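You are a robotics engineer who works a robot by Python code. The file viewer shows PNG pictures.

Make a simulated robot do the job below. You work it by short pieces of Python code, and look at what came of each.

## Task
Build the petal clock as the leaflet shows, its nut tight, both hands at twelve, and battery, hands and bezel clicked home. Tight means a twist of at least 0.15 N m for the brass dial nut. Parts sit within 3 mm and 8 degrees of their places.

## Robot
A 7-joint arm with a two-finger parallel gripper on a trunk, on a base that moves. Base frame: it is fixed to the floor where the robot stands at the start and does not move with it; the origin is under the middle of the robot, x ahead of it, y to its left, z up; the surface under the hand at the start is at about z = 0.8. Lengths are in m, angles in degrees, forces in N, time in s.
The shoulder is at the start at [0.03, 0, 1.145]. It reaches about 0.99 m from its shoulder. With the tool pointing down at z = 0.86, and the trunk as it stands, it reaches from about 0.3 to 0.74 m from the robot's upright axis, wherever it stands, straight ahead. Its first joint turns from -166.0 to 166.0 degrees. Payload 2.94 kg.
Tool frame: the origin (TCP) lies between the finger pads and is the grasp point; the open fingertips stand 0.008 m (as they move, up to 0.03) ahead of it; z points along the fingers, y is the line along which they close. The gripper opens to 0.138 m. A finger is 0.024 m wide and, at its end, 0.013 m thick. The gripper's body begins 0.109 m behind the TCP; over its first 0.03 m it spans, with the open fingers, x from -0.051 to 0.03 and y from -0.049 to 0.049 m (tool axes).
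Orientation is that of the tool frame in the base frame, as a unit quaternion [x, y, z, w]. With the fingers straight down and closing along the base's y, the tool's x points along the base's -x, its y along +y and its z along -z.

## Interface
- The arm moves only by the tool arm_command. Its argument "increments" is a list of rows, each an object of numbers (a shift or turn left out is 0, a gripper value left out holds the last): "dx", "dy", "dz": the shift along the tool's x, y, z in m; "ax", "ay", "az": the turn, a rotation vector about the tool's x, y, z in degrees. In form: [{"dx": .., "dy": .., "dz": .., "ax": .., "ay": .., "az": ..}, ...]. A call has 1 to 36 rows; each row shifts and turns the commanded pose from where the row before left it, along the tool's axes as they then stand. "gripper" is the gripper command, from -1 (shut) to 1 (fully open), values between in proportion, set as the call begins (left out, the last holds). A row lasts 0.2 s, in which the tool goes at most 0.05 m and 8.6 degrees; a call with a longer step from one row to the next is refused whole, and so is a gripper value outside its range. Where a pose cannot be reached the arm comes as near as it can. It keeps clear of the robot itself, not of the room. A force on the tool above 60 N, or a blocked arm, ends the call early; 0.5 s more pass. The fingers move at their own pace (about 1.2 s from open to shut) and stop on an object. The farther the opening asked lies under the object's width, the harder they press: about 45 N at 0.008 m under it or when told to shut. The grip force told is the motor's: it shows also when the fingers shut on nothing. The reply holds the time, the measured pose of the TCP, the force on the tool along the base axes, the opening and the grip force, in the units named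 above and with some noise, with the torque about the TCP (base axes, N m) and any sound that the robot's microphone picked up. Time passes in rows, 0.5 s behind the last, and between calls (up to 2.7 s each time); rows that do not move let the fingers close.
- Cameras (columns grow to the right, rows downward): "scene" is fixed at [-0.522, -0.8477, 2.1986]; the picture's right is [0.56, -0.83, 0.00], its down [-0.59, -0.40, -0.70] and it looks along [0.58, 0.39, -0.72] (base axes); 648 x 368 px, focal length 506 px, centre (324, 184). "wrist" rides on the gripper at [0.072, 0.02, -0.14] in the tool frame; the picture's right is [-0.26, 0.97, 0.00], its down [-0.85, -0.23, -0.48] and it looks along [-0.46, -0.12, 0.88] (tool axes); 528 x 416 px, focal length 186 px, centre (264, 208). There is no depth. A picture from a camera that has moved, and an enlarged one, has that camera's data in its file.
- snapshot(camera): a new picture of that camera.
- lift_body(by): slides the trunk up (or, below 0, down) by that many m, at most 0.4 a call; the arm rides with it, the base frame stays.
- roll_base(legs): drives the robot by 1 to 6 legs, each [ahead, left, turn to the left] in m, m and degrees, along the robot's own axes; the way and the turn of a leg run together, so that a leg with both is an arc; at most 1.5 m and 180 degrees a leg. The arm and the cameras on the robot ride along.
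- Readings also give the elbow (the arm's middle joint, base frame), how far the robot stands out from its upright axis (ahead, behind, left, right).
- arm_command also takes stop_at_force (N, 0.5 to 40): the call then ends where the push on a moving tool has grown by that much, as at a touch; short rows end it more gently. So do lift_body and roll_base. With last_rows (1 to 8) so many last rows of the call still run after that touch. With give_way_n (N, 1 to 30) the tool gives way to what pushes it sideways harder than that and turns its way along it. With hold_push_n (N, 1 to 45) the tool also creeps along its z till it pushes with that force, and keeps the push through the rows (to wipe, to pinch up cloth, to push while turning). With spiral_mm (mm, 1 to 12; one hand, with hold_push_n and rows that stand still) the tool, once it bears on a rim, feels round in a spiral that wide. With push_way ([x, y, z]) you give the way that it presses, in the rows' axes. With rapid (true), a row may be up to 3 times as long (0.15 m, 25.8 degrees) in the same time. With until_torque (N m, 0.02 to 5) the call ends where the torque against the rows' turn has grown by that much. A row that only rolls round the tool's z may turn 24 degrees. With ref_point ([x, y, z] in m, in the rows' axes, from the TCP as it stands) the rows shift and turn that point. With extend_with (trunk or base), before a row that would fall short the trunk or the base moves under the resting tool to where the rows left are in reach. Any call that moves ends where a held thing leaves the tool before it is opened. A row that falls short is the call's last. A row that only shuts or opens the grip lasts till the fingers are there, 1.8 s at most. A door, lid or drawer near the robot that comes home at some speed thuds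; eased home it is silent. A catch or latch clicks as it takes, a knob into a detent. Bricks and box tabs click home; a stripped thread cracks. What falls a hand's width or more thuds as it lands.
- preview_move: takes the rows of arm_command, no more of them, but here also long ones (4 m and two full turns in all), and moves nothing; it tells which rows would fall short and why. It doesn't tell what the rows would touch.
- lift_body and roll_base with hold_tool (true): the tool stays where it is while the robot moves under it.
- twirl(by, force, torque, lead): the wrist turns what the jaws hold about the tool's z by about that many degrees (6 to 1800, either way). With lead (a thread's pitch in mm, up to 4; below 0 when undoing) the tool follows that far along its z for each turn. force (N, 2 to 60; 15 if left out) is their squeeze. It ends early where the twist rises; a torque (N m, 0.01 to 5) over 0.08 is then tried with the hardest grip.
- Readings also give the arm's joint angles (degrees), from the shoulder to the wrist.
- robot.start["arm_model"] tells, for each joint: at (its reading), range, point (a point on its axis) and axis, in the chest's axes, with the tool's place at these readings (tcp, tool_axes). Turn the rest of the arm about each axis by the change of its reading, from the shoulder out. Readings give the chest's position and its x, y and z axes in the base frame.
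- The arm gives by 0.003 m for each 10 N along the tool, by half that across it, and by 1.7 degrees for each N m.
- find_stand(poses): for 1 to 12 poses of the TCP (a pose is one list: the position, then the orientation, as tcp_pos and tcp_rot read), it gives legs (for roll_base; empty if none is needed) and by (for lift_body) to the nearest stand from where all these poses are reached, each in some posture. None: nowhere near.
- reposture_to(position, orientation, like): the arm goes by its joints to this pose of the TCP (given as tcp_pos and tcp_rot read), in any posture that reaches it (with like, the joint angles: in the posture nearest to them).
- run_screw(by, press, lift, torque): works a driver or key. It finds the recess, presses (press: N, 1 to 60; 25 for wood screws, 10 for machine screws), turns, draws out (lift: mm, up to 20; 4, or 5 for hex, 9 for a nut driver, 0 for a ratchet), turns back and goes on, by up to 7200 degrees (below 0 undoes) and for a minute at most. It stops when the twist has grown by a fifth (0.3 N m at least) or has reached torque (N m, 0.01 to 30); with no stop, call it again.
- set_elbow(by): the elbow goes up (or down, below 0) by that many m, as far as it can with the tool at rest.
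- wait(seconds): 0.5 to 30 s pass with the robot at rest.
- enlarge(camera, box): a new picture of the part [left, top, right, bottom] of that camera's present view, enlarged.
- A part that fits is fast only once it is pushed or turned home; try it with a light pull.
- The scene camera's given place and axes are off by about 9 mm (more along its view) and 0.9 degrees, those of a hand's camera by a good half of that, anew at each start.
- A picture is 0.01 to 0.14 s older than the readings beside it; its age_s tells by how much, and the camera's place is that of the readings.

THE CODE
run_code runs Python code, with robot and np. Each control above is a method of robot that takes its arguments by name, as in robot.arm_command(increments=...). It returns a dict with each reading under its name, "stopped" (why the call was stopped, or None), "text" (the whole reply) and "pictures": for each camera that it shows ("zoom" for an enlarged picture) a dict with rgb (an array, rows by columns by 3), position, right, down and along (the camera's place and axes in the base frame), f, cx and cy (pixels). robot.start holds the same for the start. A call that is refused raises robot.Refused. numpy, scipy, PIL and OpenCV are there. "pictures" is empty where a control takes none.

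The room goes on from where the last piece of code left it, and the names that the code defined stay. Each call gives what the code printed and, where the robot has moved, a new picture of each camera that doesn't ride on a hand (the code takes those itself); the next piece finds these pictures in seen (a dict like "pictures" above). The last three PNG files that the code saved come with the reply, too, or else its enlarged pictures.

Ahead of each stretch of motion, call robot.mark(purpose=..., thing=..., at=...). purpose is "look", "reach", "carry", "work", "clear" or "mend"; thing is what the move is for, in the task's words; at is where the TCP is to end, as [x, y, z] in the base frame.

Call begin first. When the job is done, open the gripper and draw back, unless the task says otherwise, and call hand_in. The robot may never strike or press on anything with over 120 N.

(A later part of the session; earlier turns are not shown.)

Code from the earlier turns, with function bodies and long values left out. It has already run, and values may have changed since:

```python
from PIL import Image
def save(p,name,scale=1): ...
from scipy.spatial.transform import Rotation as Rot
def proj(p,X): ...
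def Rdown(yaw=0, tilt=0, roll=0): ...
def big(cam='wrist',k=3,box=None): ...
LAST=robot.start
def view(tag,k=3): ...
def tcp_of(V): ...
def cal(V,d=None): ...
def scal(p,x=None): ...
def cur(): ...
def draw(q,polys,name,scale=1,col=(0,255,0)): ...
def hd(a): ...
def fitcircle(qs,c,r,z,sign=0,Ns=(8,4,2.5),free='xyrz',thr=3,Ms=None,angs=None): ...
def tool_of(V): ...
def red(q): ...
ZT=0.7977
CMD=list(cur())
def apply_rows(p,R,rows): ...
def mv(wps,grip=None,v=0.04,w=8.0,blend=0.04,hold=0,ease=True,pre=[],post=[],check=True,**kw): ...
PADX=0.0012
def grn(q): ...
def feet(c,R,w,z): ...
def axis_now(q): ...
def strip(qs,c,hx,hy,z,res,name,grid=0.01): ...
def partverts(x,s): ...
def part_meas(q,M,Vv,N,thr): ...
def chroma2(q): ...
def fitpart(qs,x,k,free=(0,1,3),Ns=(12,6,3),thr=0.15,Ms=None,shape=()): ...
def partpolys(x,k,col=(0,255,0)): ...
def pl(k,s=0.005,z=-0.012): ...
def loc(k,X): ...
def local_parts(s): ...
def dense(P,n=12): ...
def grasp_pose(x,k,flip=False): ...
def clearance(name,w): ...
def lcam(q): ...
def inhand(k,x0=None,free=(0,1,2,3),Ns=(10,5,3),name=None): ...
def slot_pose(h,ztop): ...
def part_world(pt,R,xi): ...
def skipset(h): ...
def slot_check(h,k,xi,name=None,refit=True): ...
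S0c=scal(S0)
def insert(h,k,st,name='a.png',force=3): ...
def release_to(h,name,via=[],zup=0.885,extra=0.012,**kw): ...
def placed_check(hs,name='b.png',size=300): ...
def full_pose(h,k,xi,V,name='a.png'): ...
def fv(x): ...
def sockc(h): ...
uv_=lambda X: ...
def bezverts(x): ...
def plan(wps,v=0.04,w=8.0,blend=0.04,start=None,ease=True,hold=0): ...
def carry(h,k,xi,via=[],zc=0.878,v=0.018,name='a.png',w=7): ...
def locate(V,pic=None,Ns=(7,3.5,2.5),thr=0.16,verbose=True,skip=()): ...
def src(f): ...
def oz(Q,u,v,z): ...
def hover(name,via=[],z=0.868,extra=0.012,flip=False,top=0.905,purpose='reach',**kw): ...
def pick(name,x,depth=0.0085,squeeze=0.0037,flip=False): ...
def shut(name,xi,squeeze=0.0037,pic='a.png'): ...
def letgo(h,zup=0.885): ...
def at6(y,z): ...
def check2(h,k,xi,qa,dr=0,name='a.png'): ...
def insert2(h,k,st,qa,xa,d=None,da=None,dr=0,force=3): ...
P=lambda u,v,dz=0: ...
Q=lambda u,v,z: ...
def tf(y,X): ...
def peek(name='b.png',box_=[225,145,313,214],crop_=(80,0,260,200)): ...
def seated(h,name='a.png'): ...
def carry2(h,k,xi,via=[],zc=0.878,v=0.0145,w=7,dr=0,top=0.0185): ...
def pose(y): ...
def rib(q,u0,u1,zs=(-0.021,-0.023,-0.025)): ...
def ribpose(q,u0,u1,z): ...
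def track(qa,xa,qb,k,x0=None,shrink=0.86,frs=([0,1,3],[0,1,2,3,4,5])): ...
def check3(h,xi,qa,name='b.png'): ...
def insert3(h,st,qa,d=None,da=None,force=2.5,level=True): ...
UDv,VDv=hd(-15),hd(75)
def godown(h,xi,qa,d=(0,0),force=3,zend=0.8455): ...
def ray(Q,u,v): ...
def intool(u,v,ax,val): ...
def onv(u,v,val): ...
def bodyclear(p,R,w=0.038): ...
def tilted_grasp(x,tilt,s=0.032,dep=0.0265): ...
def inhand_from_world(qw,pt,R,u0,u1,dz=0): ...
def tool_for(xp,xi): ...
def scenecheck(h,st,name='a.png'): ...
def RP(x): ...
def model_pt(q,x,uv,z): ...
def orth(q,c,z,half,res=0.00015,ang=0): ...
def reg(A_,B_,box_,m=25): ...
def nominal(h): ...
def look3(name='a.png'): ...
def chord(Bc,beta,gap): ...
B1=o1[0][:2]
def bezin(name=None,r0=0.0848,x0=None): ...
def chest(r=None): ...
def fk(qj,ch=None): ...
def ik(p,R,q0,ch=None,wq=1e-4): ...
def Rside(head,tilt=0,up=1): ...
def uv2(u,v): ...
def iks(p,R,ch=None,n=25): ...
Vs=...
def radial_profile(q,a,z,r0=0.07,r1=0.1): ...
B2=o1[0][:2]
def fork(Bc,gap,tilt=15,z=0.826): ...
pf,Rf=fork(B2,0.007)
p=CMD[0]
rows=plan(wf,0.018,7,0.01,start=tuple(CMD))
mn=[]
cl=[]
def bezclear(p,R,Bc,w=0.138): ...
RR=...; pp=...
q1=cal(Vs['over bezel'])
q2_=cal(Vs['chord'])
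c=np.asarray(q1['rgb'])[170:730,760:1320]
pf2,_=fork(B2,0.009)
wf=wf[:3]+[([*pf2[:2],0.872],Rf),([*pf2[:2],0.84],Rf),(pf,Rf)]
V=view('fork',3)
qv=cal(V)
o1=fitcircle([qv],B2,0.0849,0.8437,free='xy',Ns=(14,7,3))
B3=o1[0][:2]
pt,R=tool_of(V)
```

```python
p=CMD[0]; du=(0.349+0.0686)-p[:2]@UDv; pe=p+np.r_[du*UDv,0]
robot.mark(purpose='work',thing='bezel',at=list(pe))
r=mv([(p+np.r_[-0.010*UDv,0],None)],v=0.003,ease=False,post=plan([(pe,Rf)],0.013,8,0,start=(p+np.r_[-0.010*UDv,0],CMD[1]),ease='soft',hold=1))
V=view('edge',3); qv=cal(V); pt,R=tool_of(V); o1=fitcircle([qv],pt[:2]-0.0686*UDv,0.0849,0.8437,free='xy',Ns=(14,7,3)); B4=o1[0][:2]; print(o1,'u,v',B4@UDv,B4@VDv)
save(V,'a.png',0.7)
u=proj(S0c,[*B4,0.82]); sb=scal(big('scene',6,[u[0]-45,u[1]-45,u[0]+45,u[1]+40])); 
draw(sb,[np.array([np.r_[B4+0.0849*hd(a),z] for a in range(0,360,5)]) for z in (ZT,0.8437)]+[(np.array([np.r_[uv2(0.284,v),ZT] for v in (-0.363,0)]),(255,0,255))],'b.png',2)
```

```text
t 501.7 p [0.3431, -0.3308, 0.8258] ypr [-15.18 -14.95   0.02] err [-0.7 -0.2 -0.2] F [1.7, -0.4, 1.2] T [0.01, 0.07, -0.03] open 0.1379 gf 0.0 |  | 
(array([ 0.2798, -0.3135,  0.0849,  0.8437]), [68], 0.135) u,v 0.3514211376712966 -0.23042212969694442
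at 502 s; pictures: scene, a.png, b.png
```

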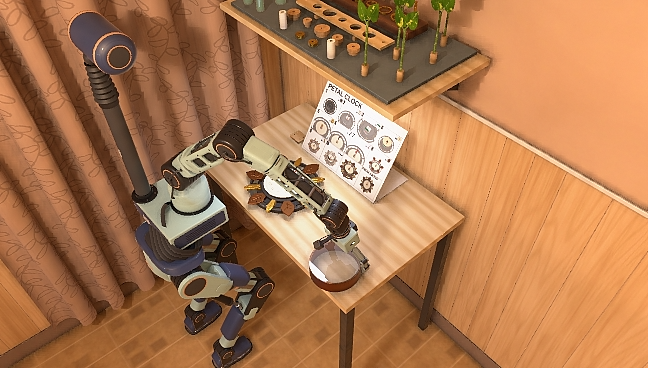

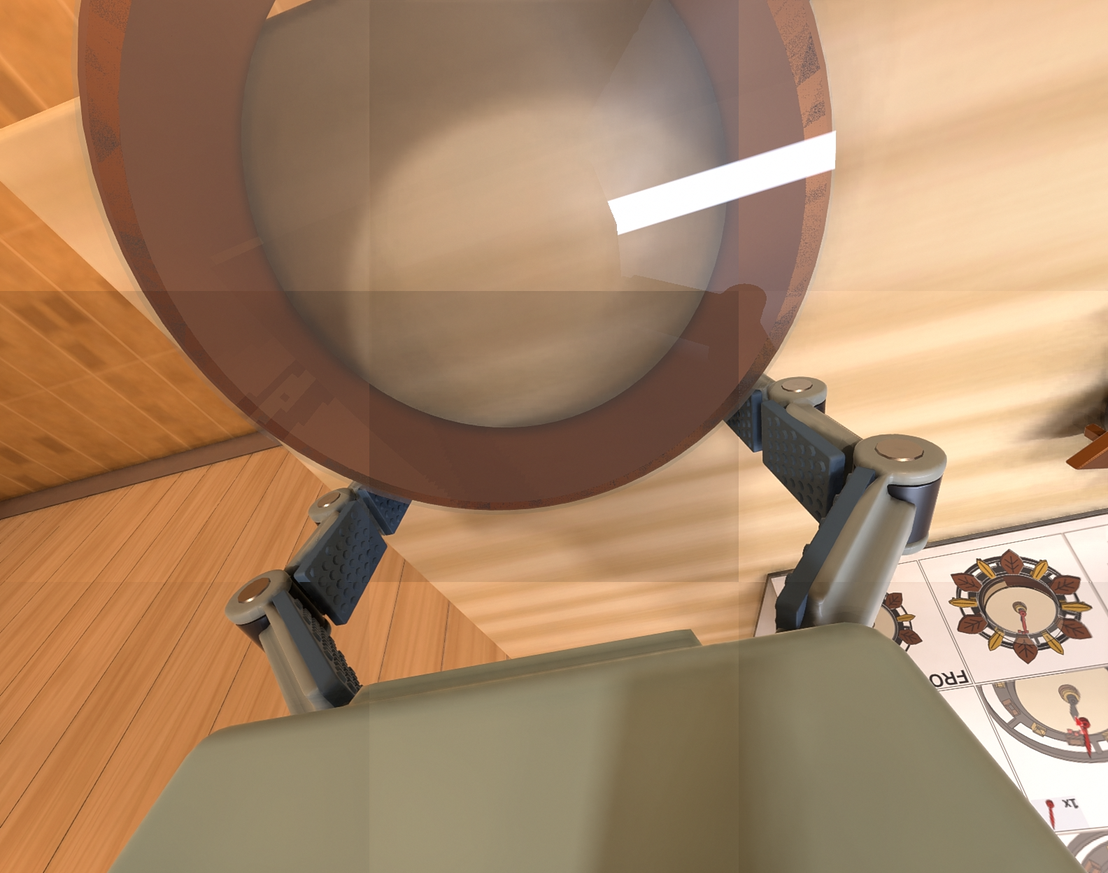

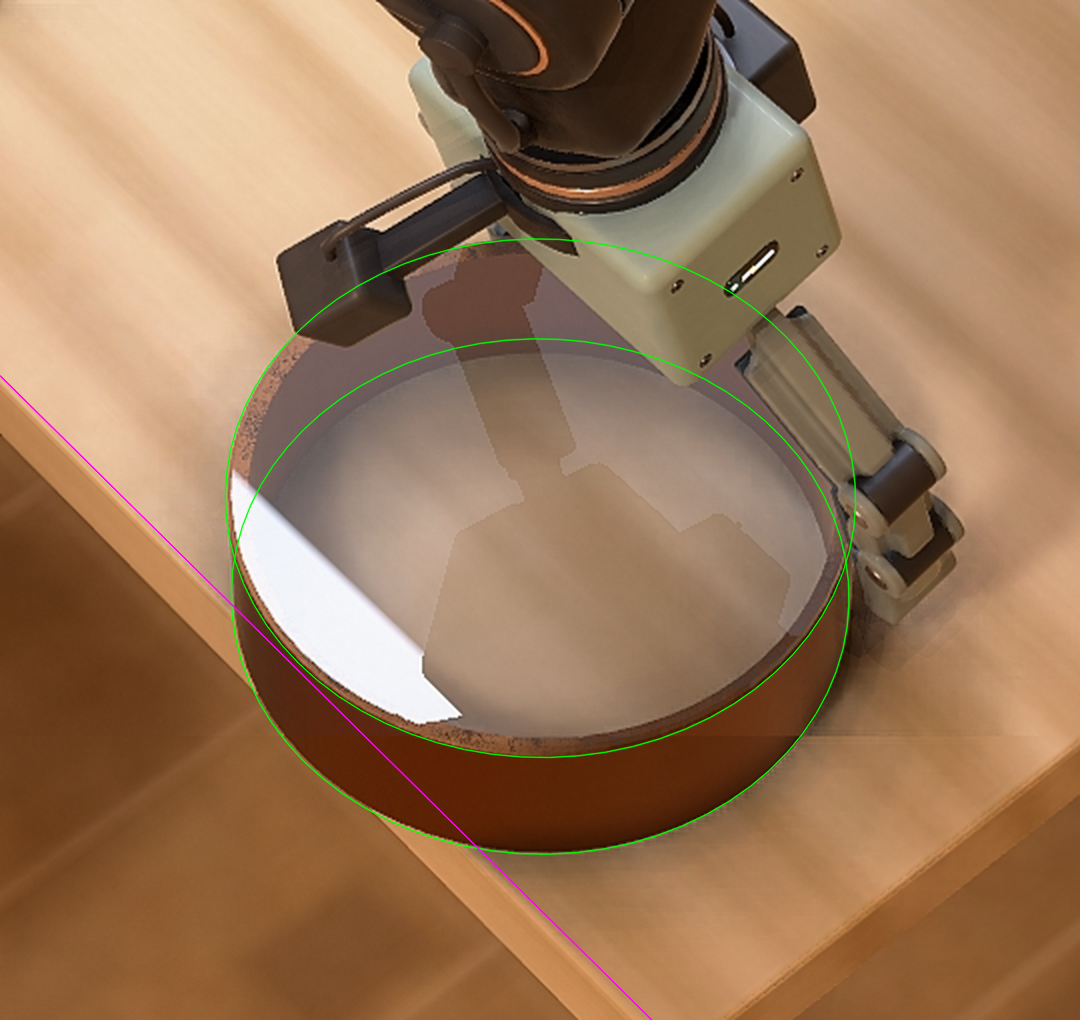

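```python
from scipy.spatial.transform import Slerp
p,Rc=CMD; pe=p+np.r_[-0.006*UDv,0]; Bt=B4-0.006*UDv; vb=Bt@VDv; ub=Bt@UDv
Rs=Rside(-15); sl=Slerp([0,1],Rot.concatenate([Rc,Rs])); print(np.degrees((Rc.inv()*Rs).magnitude()))
ws=[(pe+np.r_[0.005*UDv,0.006],None),([*(pe[:2]+0.005*UDv),0.888],None),([*uv2(0.33,vb),0.925],sl(0.35)),([*uv2(0.215,vb),0.895],sl(0.8)),([*uv2(0.205,vb),0.835],Rs),([*uv2(0.212,vb),0.8222],Rs)]
rows=plan(ws,0.025,7,0.025,start=(pe,Rc),ease='soft'); print(len(rows))
def handpts(w):
    tip=0.008 if w>0.12 else 0.031
    P_=[(x,s*y,z) for x in (-0.011,0.013) for s in (-1,1) for y,z in ((w/2,tip),(w/2+0.013,tip),(w/2,tip-0.03),(w/2+0.023,tip-0.03),(w/2,tip-0.067),(w/2+0.027,tip-0.067))]
    P_+=[(x,y,z) for x in (-0.052,0.032) for y in (-0.049,0.049) for z in (-0.109,-0.18)]+[(0.10,y,z) for y in (-0.005,0.045) for z in (-0.125,-0.175)]+[(0.05*np.cos(a),0.05*np.sin(a),z) for a in np.linspace(0,6.28,12) for z in (-0.22,-0.272,-0.32)]
    return np.array(P_)
def worldclear(p,R,Bc,w):
    X=R.apply(handpts(w))+p; u_=X[:,:2]@UDv
    tb=np.hypot(np.maximum(0,0.283-u_),np.maximum(0,X[:,2]-ZT)).min(); bz=np.hypot(np.maximum(0,np.linalg.norm(X[:,:2]-Bc,axis=1)-0.085),np.maximum(0,X[:,2]-0.8467)).min(); return round(tb*1000),round(bz*1000)
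pp,RR=pe,Rc; qj=np.array(LAST['joint angles'],float)
for i,rw in enumerate(rows):
    pp,RR=apply_rows(pp,RR,[rw]); qj,e=ik(pp,RR,qj,None,1e-4); print(i,worldclear(pp,RR,Bt,0.138),worldclear(pp,RR,Bt,0.07),np.round(qj),np.round(fk(qj)[2][3],2),round(e,4))
print(robot.preview_move(increments=plan([(pe,Rc)],0.01,8,0,start=(p,Rc),ease=False)+rows)['text'])
Image.new('RGB',(8,8)).save('a.png')
```

```text
111.7276073965855
23
0 (23, 3) (1, 0) [ 78.  41.  14.  92.   6.  42. -70.] [ 0.19 -0.04  1.3 ] 0.0
1 (34, 7) (12, 0) [ 77.  40.  14.  92.   6.  44. -70.] [ 0.19 -0.03  1.3 ] 0.0
2 (49, 7) (27, 0) [ 77.  38.  15.  91.   6.  45. -70.] [ 0.19 -0.03  1.31] 0.0
3 (66, 18) (44, 0) [ 78.  37.  15.  91.   7.  47. -69.] [ 0.19 -0.02  1.32] 0.0
4 (77, 28) (56, 7) [ 80.  36.  16.  90.   9.  50. -70.] [ 0.18 -0.02  1.32] 0.0
5 (78, 29) (61, 12) [ 84.  37.  17.  89.  13.  54. -71.] [ 0.17 -0.02  1.32] 0.0
6 (77, 28) (63, 14) [ 89.  38.  18.  88.  18.  58. -72.] [ 0.15 -0.02  1.31] 0.0
7 (76, 27) (67, 18) [ 93.  39.  19.  87.  22.  62. -73.] [ 0.13 -0.02  1.31] 0.0
8 (75, 26) (70, 21) [ 96.  40.  19.  86.  25.  65. -73.] [ 0.11 -0.02  1.3 ] 0.0
9 (72, 23) (71, 22) [100.  41.  19.  85.  29.  69. -72.] [ 0.09 -0.02  1.3 ] 0.0
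10 (66, 17) (69, 20) [103.  43.  20.  85.  32.  72. -72.] [ 0.08 -0.02  1.29] 0.0
11 (58, 8) (64, 15) [106.  46.  20.  85.  35.  75. -72.] [ 0.06 -0.03  1.28] 0.0
12 (52, 8) (59, 10) [109.  48.  20.  84.  37.  77. -71.] [ 0.04 -0.03  1.26] 0.0
13 (52, 12) (55, 5) [112.  51.  19.  84.  40.  80. -70.] [ 0.02 -0.03  1.25] 0.0
14 (55, 20) (53, 1) [115.  53.  19.  84.  42.  82. -68.] [ 0.01 -0.03  1.24] 0.0
15 (61, 32) (56, 6) [117.  56.  19.  84.  45.  84. -67.] [-0.01 -0.02  1.22] 0.0
16 (67, 42) (58, 14) [120.  59.  19.  84.  47.  86. -65.] [-0.03 -0.02  1.21] 0.0
17 (70, 48) (56, 19) [122.  62.  19.  84.  50.  87. -64.] [-0.04 -0.02  1.19] 0.0
18 (70, 49) (50, 22) [123.  65.  18.  84.  52.  87. -63.] [-0.05 -0.02  1.17] 0.0
19 (70, 48) (46, 24) [125.  69.  18.  84.  55.  87. -61.] [-0.06 -0.02  1.14] 0.0
20 (68, 46) (45, 23) [125.  72.  19.  85.  57.  87. -60.] [-0.07 -0.02  1.13] 0.0
21 (66, 44) (43, 21) [125.  73.  18.  84.  57.  87. -61.] [-0.07 -0.02  1.12] 0.0
22 (63, 41) (40, 18) [125.  74.  18.  84.  57.  87. -61.] [-0.07 -0.02  1.12] 0.0
every row is in reach
at 502 s; pictures: scene, a.png
```

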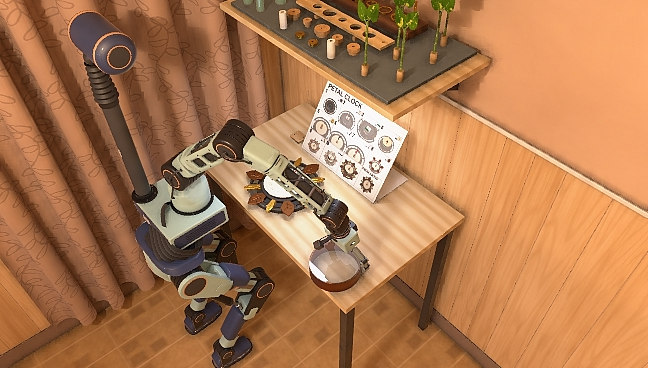

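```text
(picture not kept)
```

```python
w1=[(pe+np.r_[0.005*UDv,0.006],None),([*(pe[:2]+0.005*UDv),0.90],None)]
w2=[([*uv2(0.33,vb),0.945],sl(0.38)),([*uv2(0.20,vb),0.915],sl(0.82)),([*uv2(0.20,vb),0.835],Rs),([*uv2(0.21,vb),0.8222],Rs)]
rows=plan(w2,0.025,7,0.025,start=(np.array(w1[-1][0]),Rc),ease='soft'); pp,RR=np.array(w1[-1][0]),Rc; cl=[]
for rw in rows:
    pp,RR=apply_rows(pp,RR,[rw]); cl.append((worldclear(pp,RR,Bt,0.11)[1],worldclear(pp,RR,Bt,0.07)[1]))
print(cl); assert np.min(cl)>=14
robot.mark(purpose='work',thing='bezel',at=list(pe))
r=mv([(pe,None)],v=0.003,ease=False,hold=1,gain=0)
robot.mark(purpose='reach',thing='bezel',at=[*uv2(0.242,vb),0.8222])
r=mv(w1,v=0.02,blend=0.003)
V=view('edge2',3); qv=cal(V); o1=fitcircle([qv],Bt,0.0849,0.8437,free='xy',Ns=(14,7,3)); print(o1)
r=mv(w2,v=0.025,w=7,blend=0.025,ease='soft',grip=0.070,hold=1)
V=view('level',3); save(V,'a.png',0.7); print(LAST['text'].split('joint angles')[1][:100])
u=proj(S0c,[*Bt,0.82]); sb=scal(big('scene',6,[u[0]-55,u[1]-35,u[0]+35,u[1]+50])); save(sb,'b.png',2)
```

```text
[(21, 21), (21, 22), (22, 24), (23, 27), (25, 30), (27, 34), (30, 38), (30, 40), (28, 40), (22, 35), (16, 30), (10, 26), (10, 22), (21, 26), (31, 33), (36, 35), (35, 32), (32, 31), (29, 29), (24, 24), (20, 20)]
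Traceback (most recent call last):
  File "code220", line 7, in <module>
    print(cl); assert np.min(cl)>=14
                      ^^^^^^^^^^^^^^
AssertionError
at 502 s; pictures: none, as the robot has not moved
```

```python
robot.mark(purpose='work',thing='bezel',at=list(pe))
r=mv([(pe,None)],v=0.003,ease=False,hold=1,gain=0)
robot.mark(purpose='reach',thing='bezel',at=[*uv2(0.242,vb),0.8222])
r=mv(w1,v=0.02,blend=0.003)
V=view('edge2',3); qv=cal(V); o1=fitcircle([qv],Bt,0.0849,0.8437,free='xy',Ns=(14,7,3)); print(o1,Bt)
assert np.linalg.norm(o1[0][:2]-Bt)<0.005
r=mv(w2,v=0.025,w=7,blend=0.025,ease='soft',grip=0.070,hold=1)
V=view('level',3); save(V,'a.png',0.7); print(LAST['text'].split('joint angles')[1][:100])
u=proj(S0c,[*Bt,0.82]); sb=scal(big('scene',6,[u[0]-55,u[1]-35,u[0]+35,u[1]+50])); save(sb,'b.png',2)
```

```text
t 502.7 p [0.3385, -0.3301, 0.8261] ypr [-14.95 -14.95  -0.01] err [ 0.7 -1.   0.2] F [2.2, -0.6, 1.5] T [0.01, 0.08, 0.0] open 0.1379 gf 0.4 |  | 
t 504.2 p [0.3427, -0.3302, 0.9013] ypr [-14.95 -15.07   0.01] err [0.1 0.2 1.3] F [0.8, 0.6, -0.8] T [0.0, -0.03, 0.0] open 0.1379 gf 0.1 |  | 
(array([ 0.2758, -0.3129,  0.0849,  0.8437]), [91], 0.101) [ 0.274 -0.312]
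t 509.0 p [0.1423, -0.2787, 0.8206] ypr [-104.88   -0.28   90.09] err [-0.9 -1.8 -1.6] F [0.2, 0.2, 0.6] T [-0.01, -0.02, 0.01] open 0.07 gf 0.0 |  | 
: [124.4, 74.3, 17.7, 82.9, 57.5, 87.5, -61.7]
elbow: [-0.067, -0.023, 1.1139]
joints allow a turn a
at 509 s; pictures: scene, a.png, b.png
```

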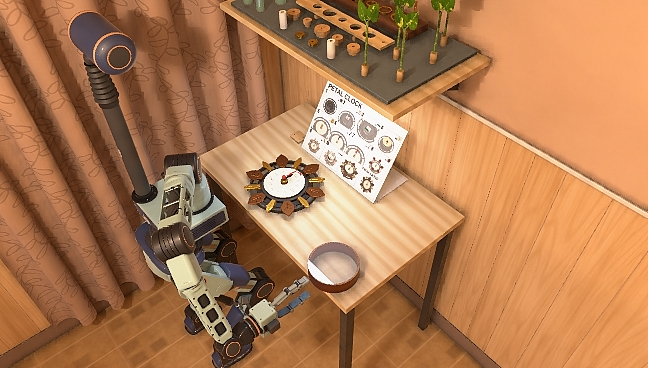

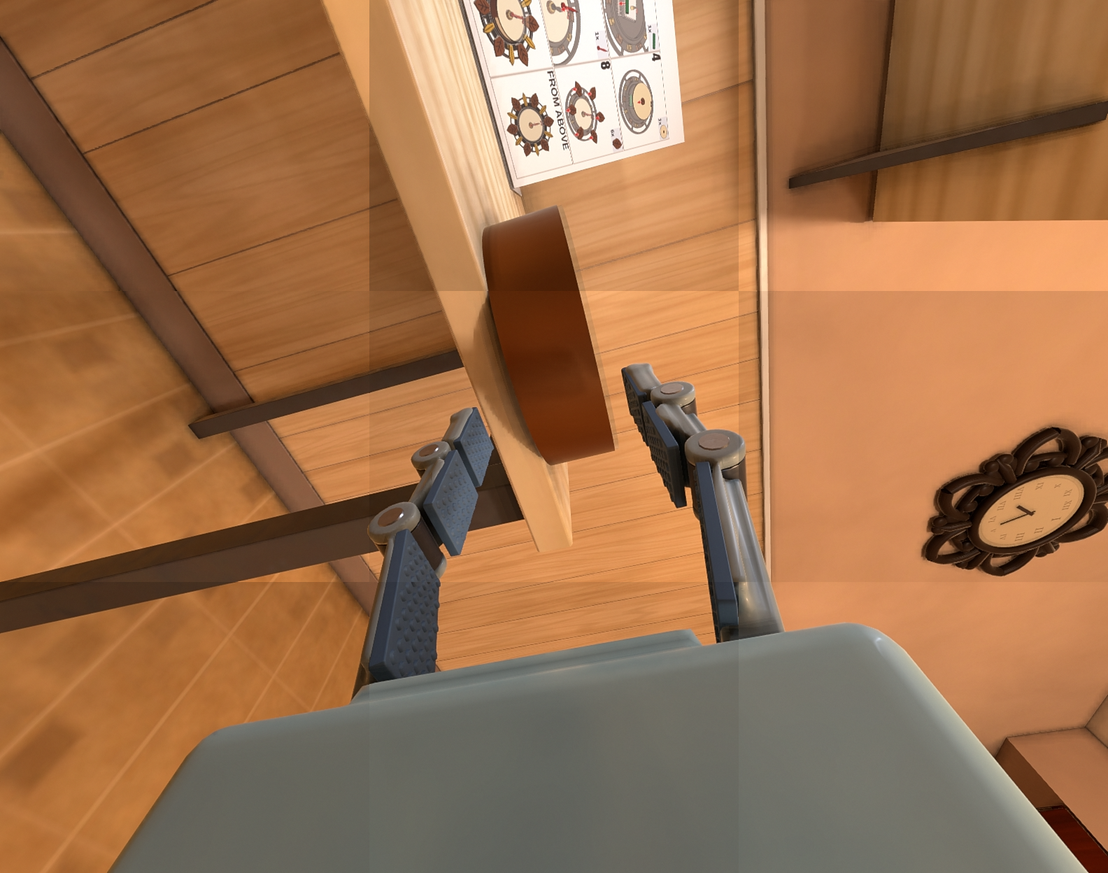

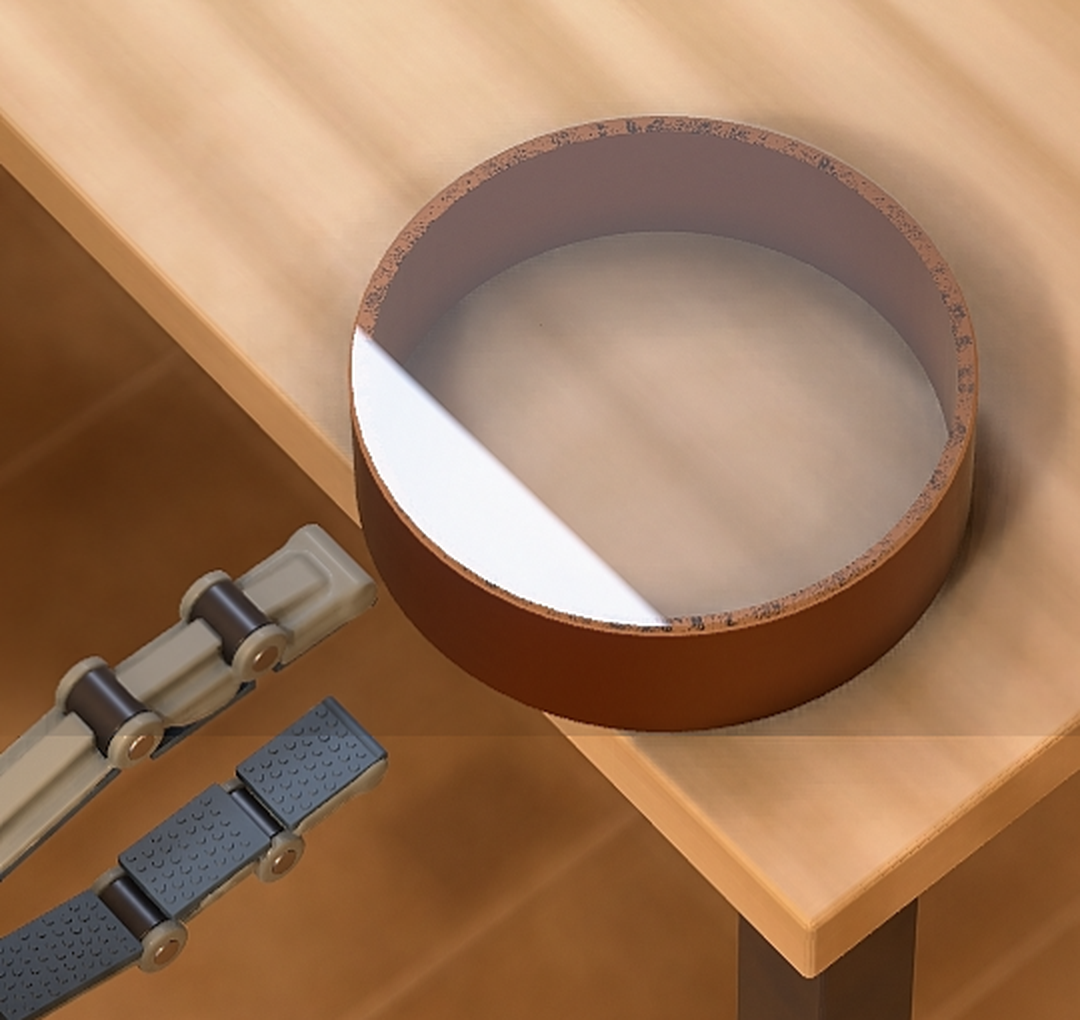

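```python
print(cur(), CMD, Bt, vb)
sb=scal(big('scene',4,[300,150,460,290]))
save(sb,'s.png',1)
```

```text
(array([ 0.1423, -0.2787,  0.8206]), Rotation.from_matrix(array([[ 0.2568, -0.0003,  0.9665],
                            [ 0.9664,  0.0051, -0.2568],
                            [-0.0048,  1.    ,  0.0016]]))) [array([ 0.1429, -0.2775,  0.8217]), Rotation.from_matrix(array([[ 0.2582, -0.0001,  0.9661],
                            [ 0.9661,  0.0015, -0.2582],
                            [-0.0014,  1.    ,  0.0005]]))] [ 0.274 -0.312] -0.23042212969694445
at 509 s; pictures: s.png
```

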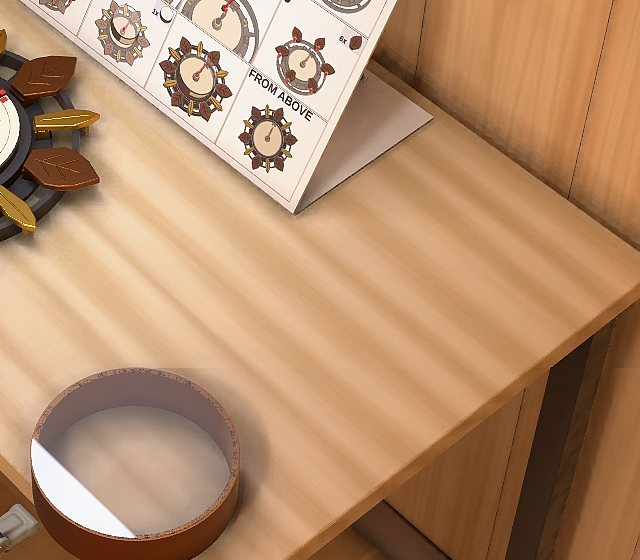

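```python
sb=scal(big('scene',6,[280,225,380,310]))
x,n,e=fitcircle([sb],np.array([0.2755,-0.3127]),0.0849,0.8467,free='xy',Ns=(10,5,3)); print(x,n,e, x[:2]@UDv, x[:2]@VDv)
t=np.linspace(0,2*np.pi,90)
ring=lambda c,r,z: np.stack([c[0]+r*np.cos(t),c[1]+r*np.sin(t),z+0*t],1)
draw(sb,[ring(x[:2],0.0849,0.8467),(ring(x[:2],0.0849,ZT),(255,0,0)),(np.array([np.r_[uv2(0.2835,-0.36),ZT],np.r_[uv2(0.2835,-0.05),ZT]]),(0,0,255))],'s.png',2)
V=view('bz_pre',2); q=cal(V)
draw(q,[ring(x[:2],0.0849,0.8467),(ring(x[:2],0.0849,ZT),(255,0,0)),(np.array([np.r_[uv2(0.2835,-0.36),ZT],np.r_[uv2(0.2835,-0.15),ZT]]),(0,0,255))],'w.png',1)
save(robot.snapshot(camera='scene')['pictures']['scene'],'sc.png',2)
```

```text
[ 0.2733 -0.3135  0.0849  0.8467] [112] 0.246 0.34507799590046845 -0.23205920680402495
at 509 s; pictures: s.png, w.png, sc.png
```

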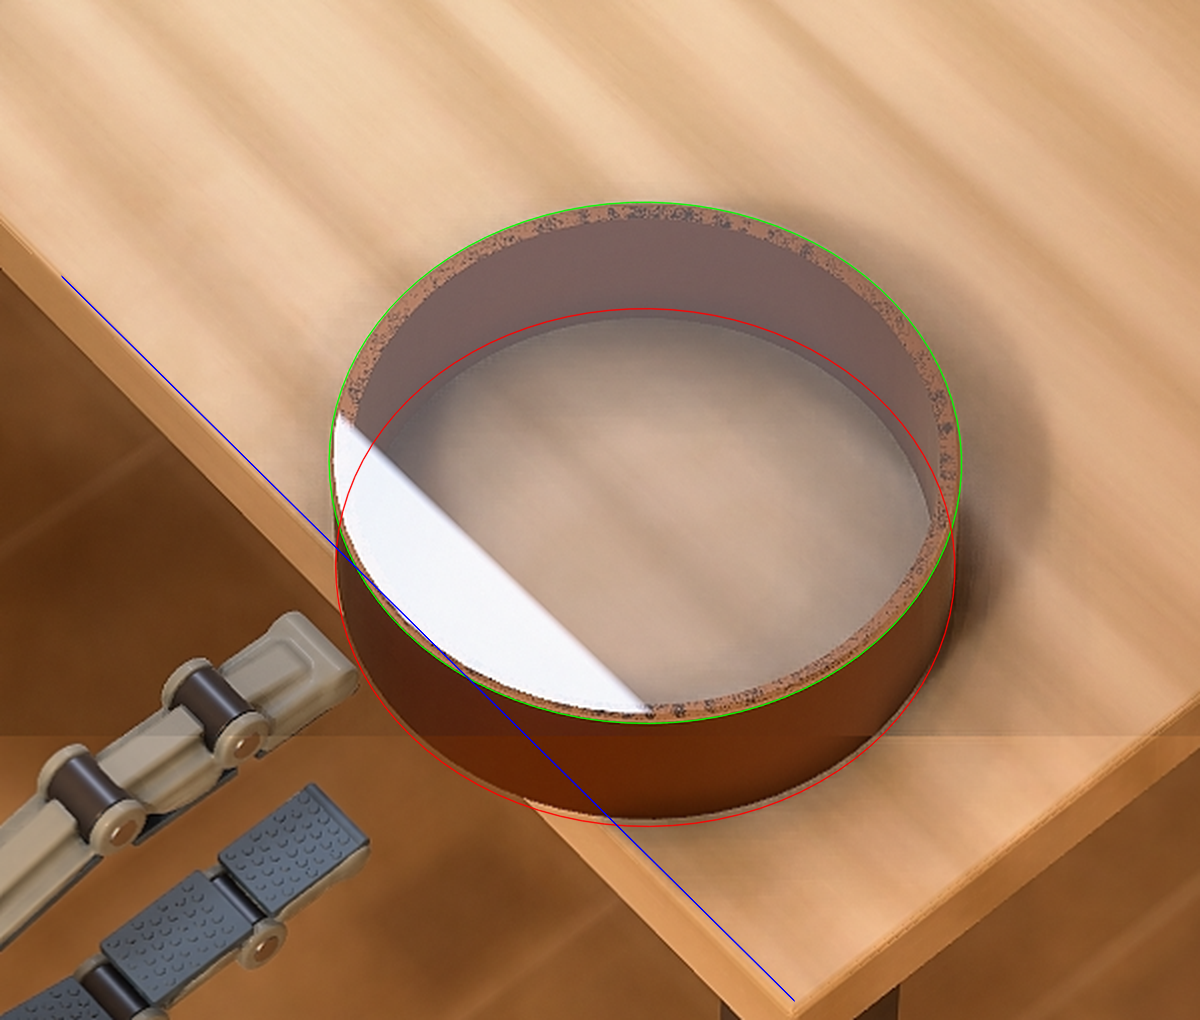

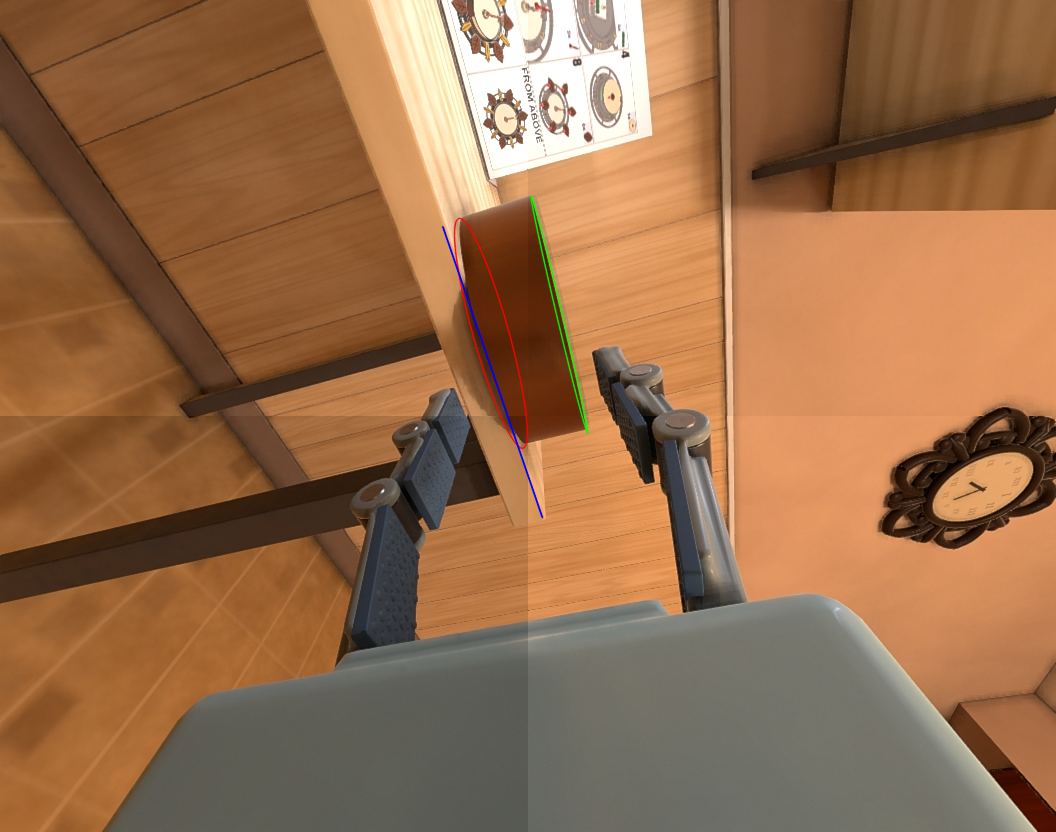

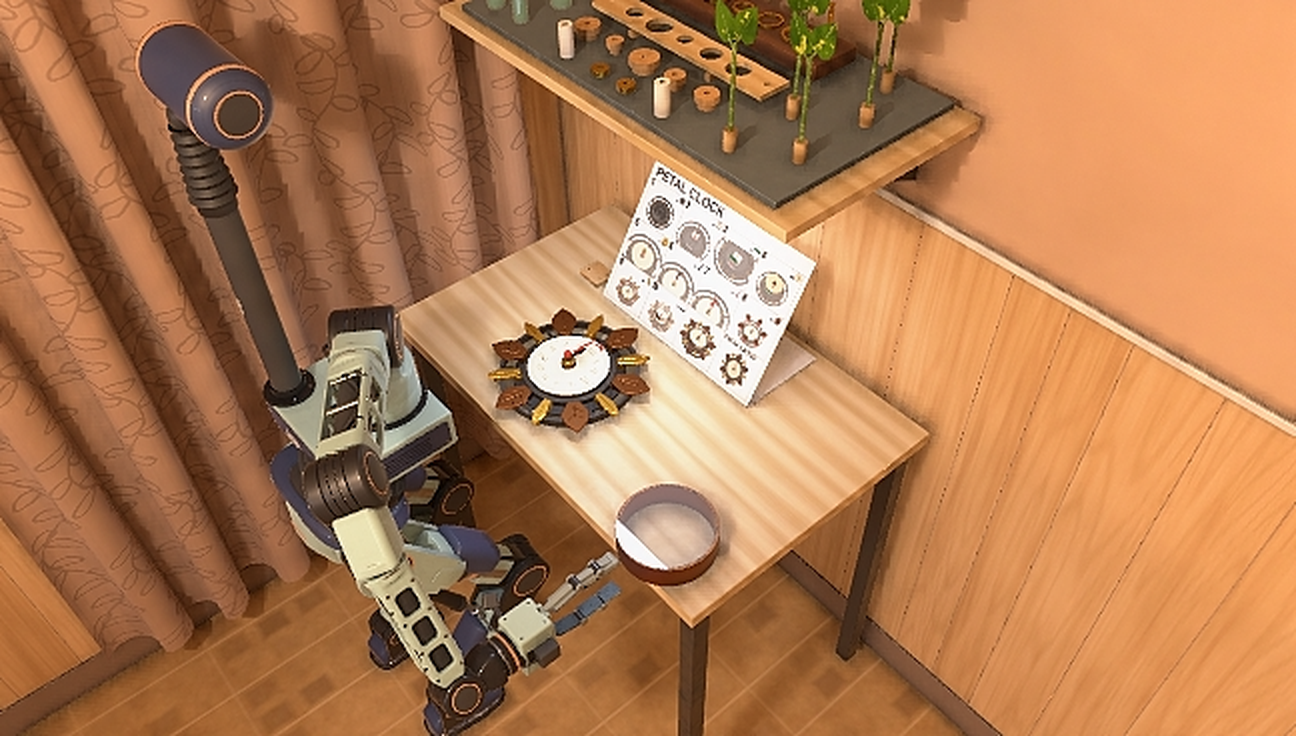

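```python
x,n,e=fitcircle([sb],np.array([0.2755,-0.3127]),0.0849,0.8437,free='xy',Ns=(10,5,3)); print(x,n,e, x[:2]@UDv, x[:2]@VDv)
Bt=x[:2].copy(); vb=Bt@VDv; ub=Bt@UDv
pg=np.r_[uv2(0.244,vb-PADX),0.8232]; Rs=Rside(-15)
print(pg)
robot.mark(purpose='reach',thing='bezel',at=[float(a) for a in pg])
r=mv([(pg,Rs)],v=0.006,w=4,stop_at_force=4)
sb=scal(big('scene',6,[280,225,380,310])); save(sb,'s.png',2)
V=view('bz_in',3); save(V,'w.png',1)
```

```text
[ 0.275  -0.3124  0.0849  0.8437] [112] 0.065 0.3464565425713958 -0.23054374377816014
[ 0.1757 -0.287   0.8232]
t 511.1 p [0.1752, -0.2863, 0.8217] ypr [-104.88   -0.28   90.09] err [-0.5  0.7 -1.5] F [-0.2, 0.0, -0.5] T [0.03, 0.02, 0.02] open 0.07 gf 0.2 |  |
at 511 s; pictures: scene, s.png, w.png
```

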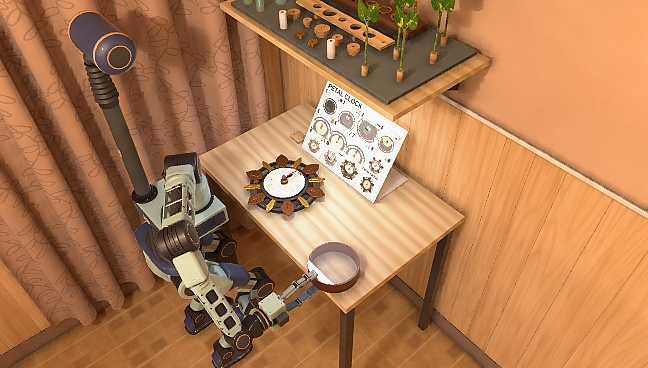

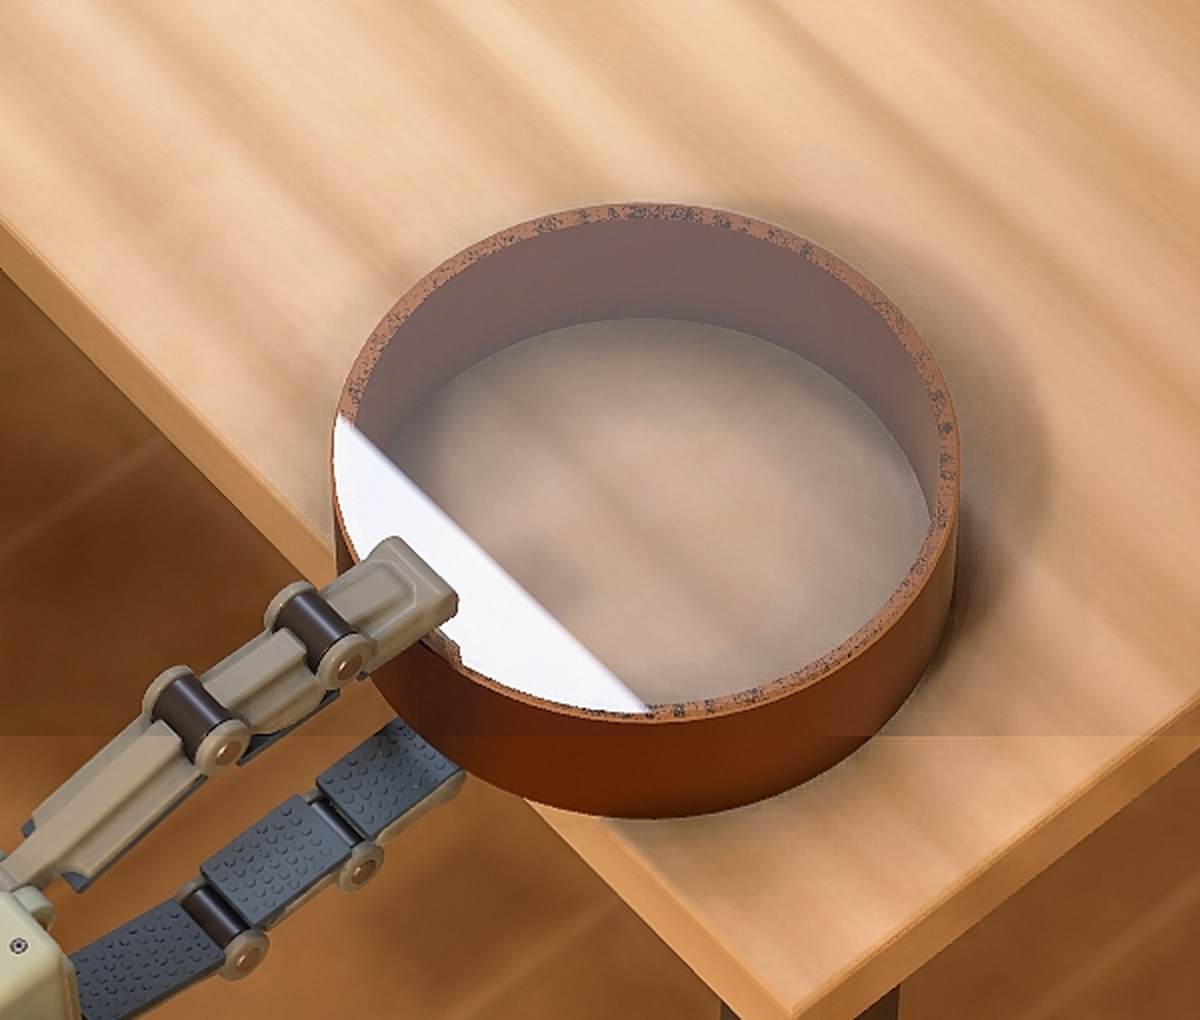

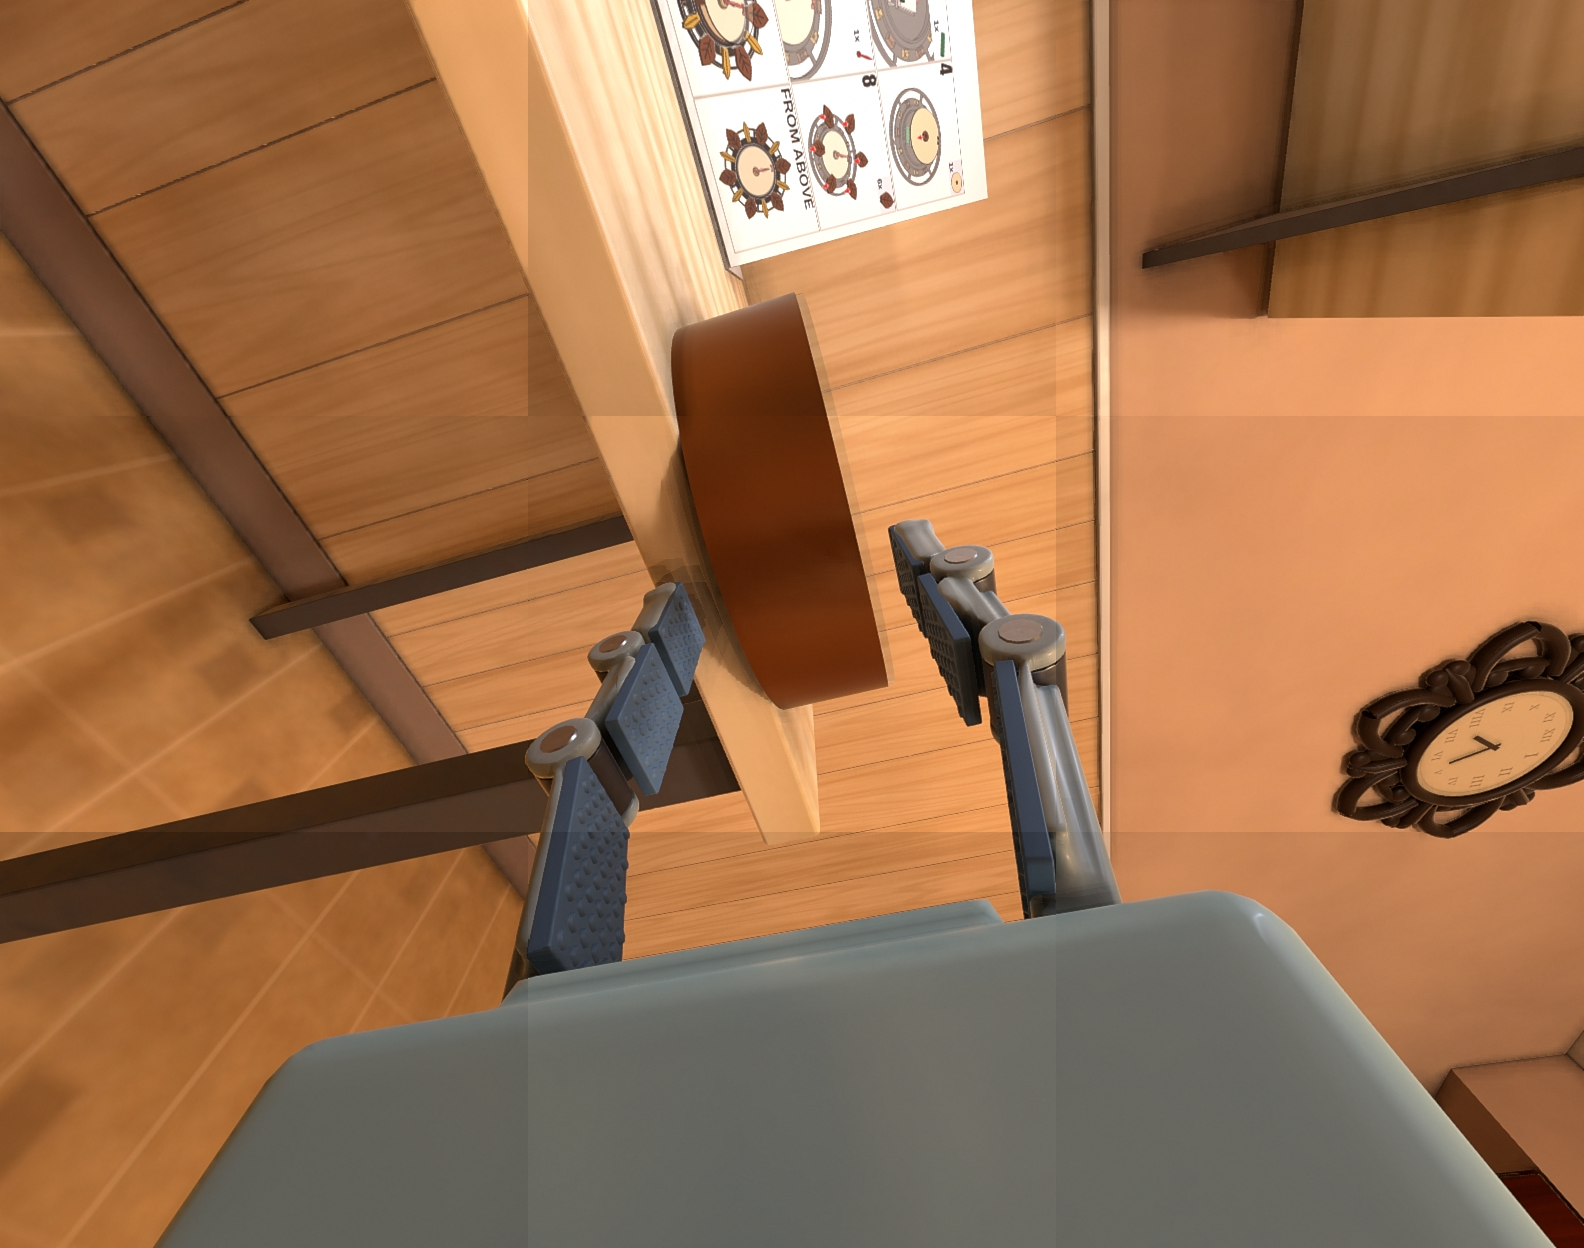

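```python
q=cal(V); pt,Rt=tcp_of(V)
def pad(w,tip,s): return np.array([[x_,s*w/2,z_] for x_,z_ in ((-0.0108,tip),(0.0132,tip),(0.0132,tip-0.03),(-0.0108,tip-0.03))])
pads=[(Rt@pad(0.07,0.029,s).T).T+pt for s in (-1,1)]
L=[ring(Bt,0.0849,0.8437),(ring(Bt,0.0849,ZT),(255,0,0)),(np.array([np.r_[uv2(0.2835,-0.36),ZT],np.r_[uv2(0.2835,-0.15),ZT]]),(0,0,255))]+[(p_,(255,255,0)) for p_ in pads]
q6=cal(big('wrist',6,[190,85,366,260]))
draw(q6,L,'w.png',1); draw(sb,L,'s.png',2)
```

```text
Traceback (most recent call last):
  File "code225", line 5, in <module>
    q6=cal(big('wrist',6,[190,85,366,260]))
  File "code14", line 5, in cal
    pt,Rt=tcp_of(V); d=V.get('adj') if d is None else d
          ~~~~~~^^^
  File "code14", line 3, in tcp_of
    return np.array(V['rd']['tcp_pos'],float),Rot.from_quat(V['rd']['tcp_rot']).as_matrix()
                    ~^^^^^^
KeyError: 'rd'
at 511 s; pictures: 2356_zoom.png, 2357_zoom.png, 2358_zoom.png
```

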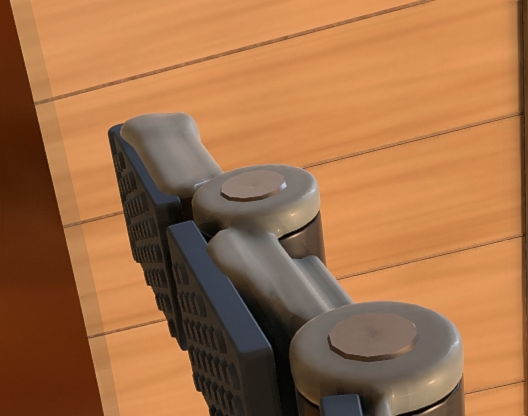

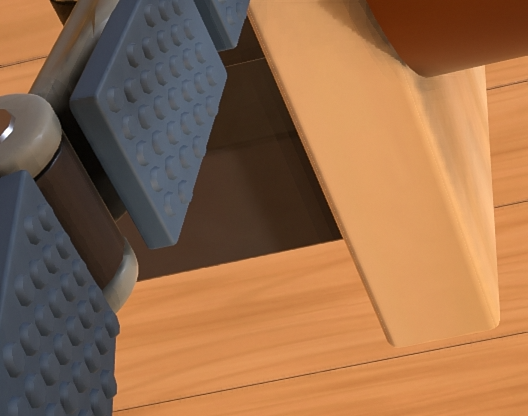

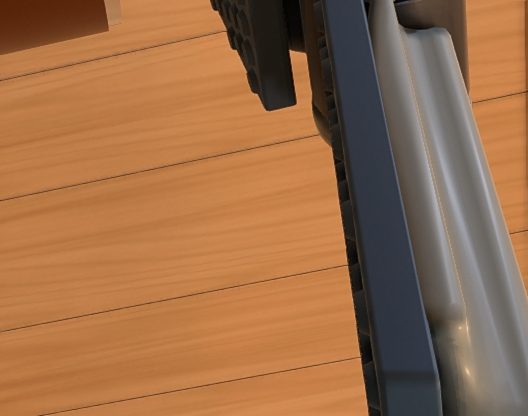

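```python
def wview(k,box):
    p=big('wrist',k,box); p['tag']='x'; p['rd']={a:b for a,b in LAST.items() if a!='pictures'}; return p
q6=cal(wview(6,[190,85,366,260]))
draw(q6,L,'w.png',1); draw(sb,L,'s.png',2)
```

```text
at 511 s; pictures: w.png, s.png
```

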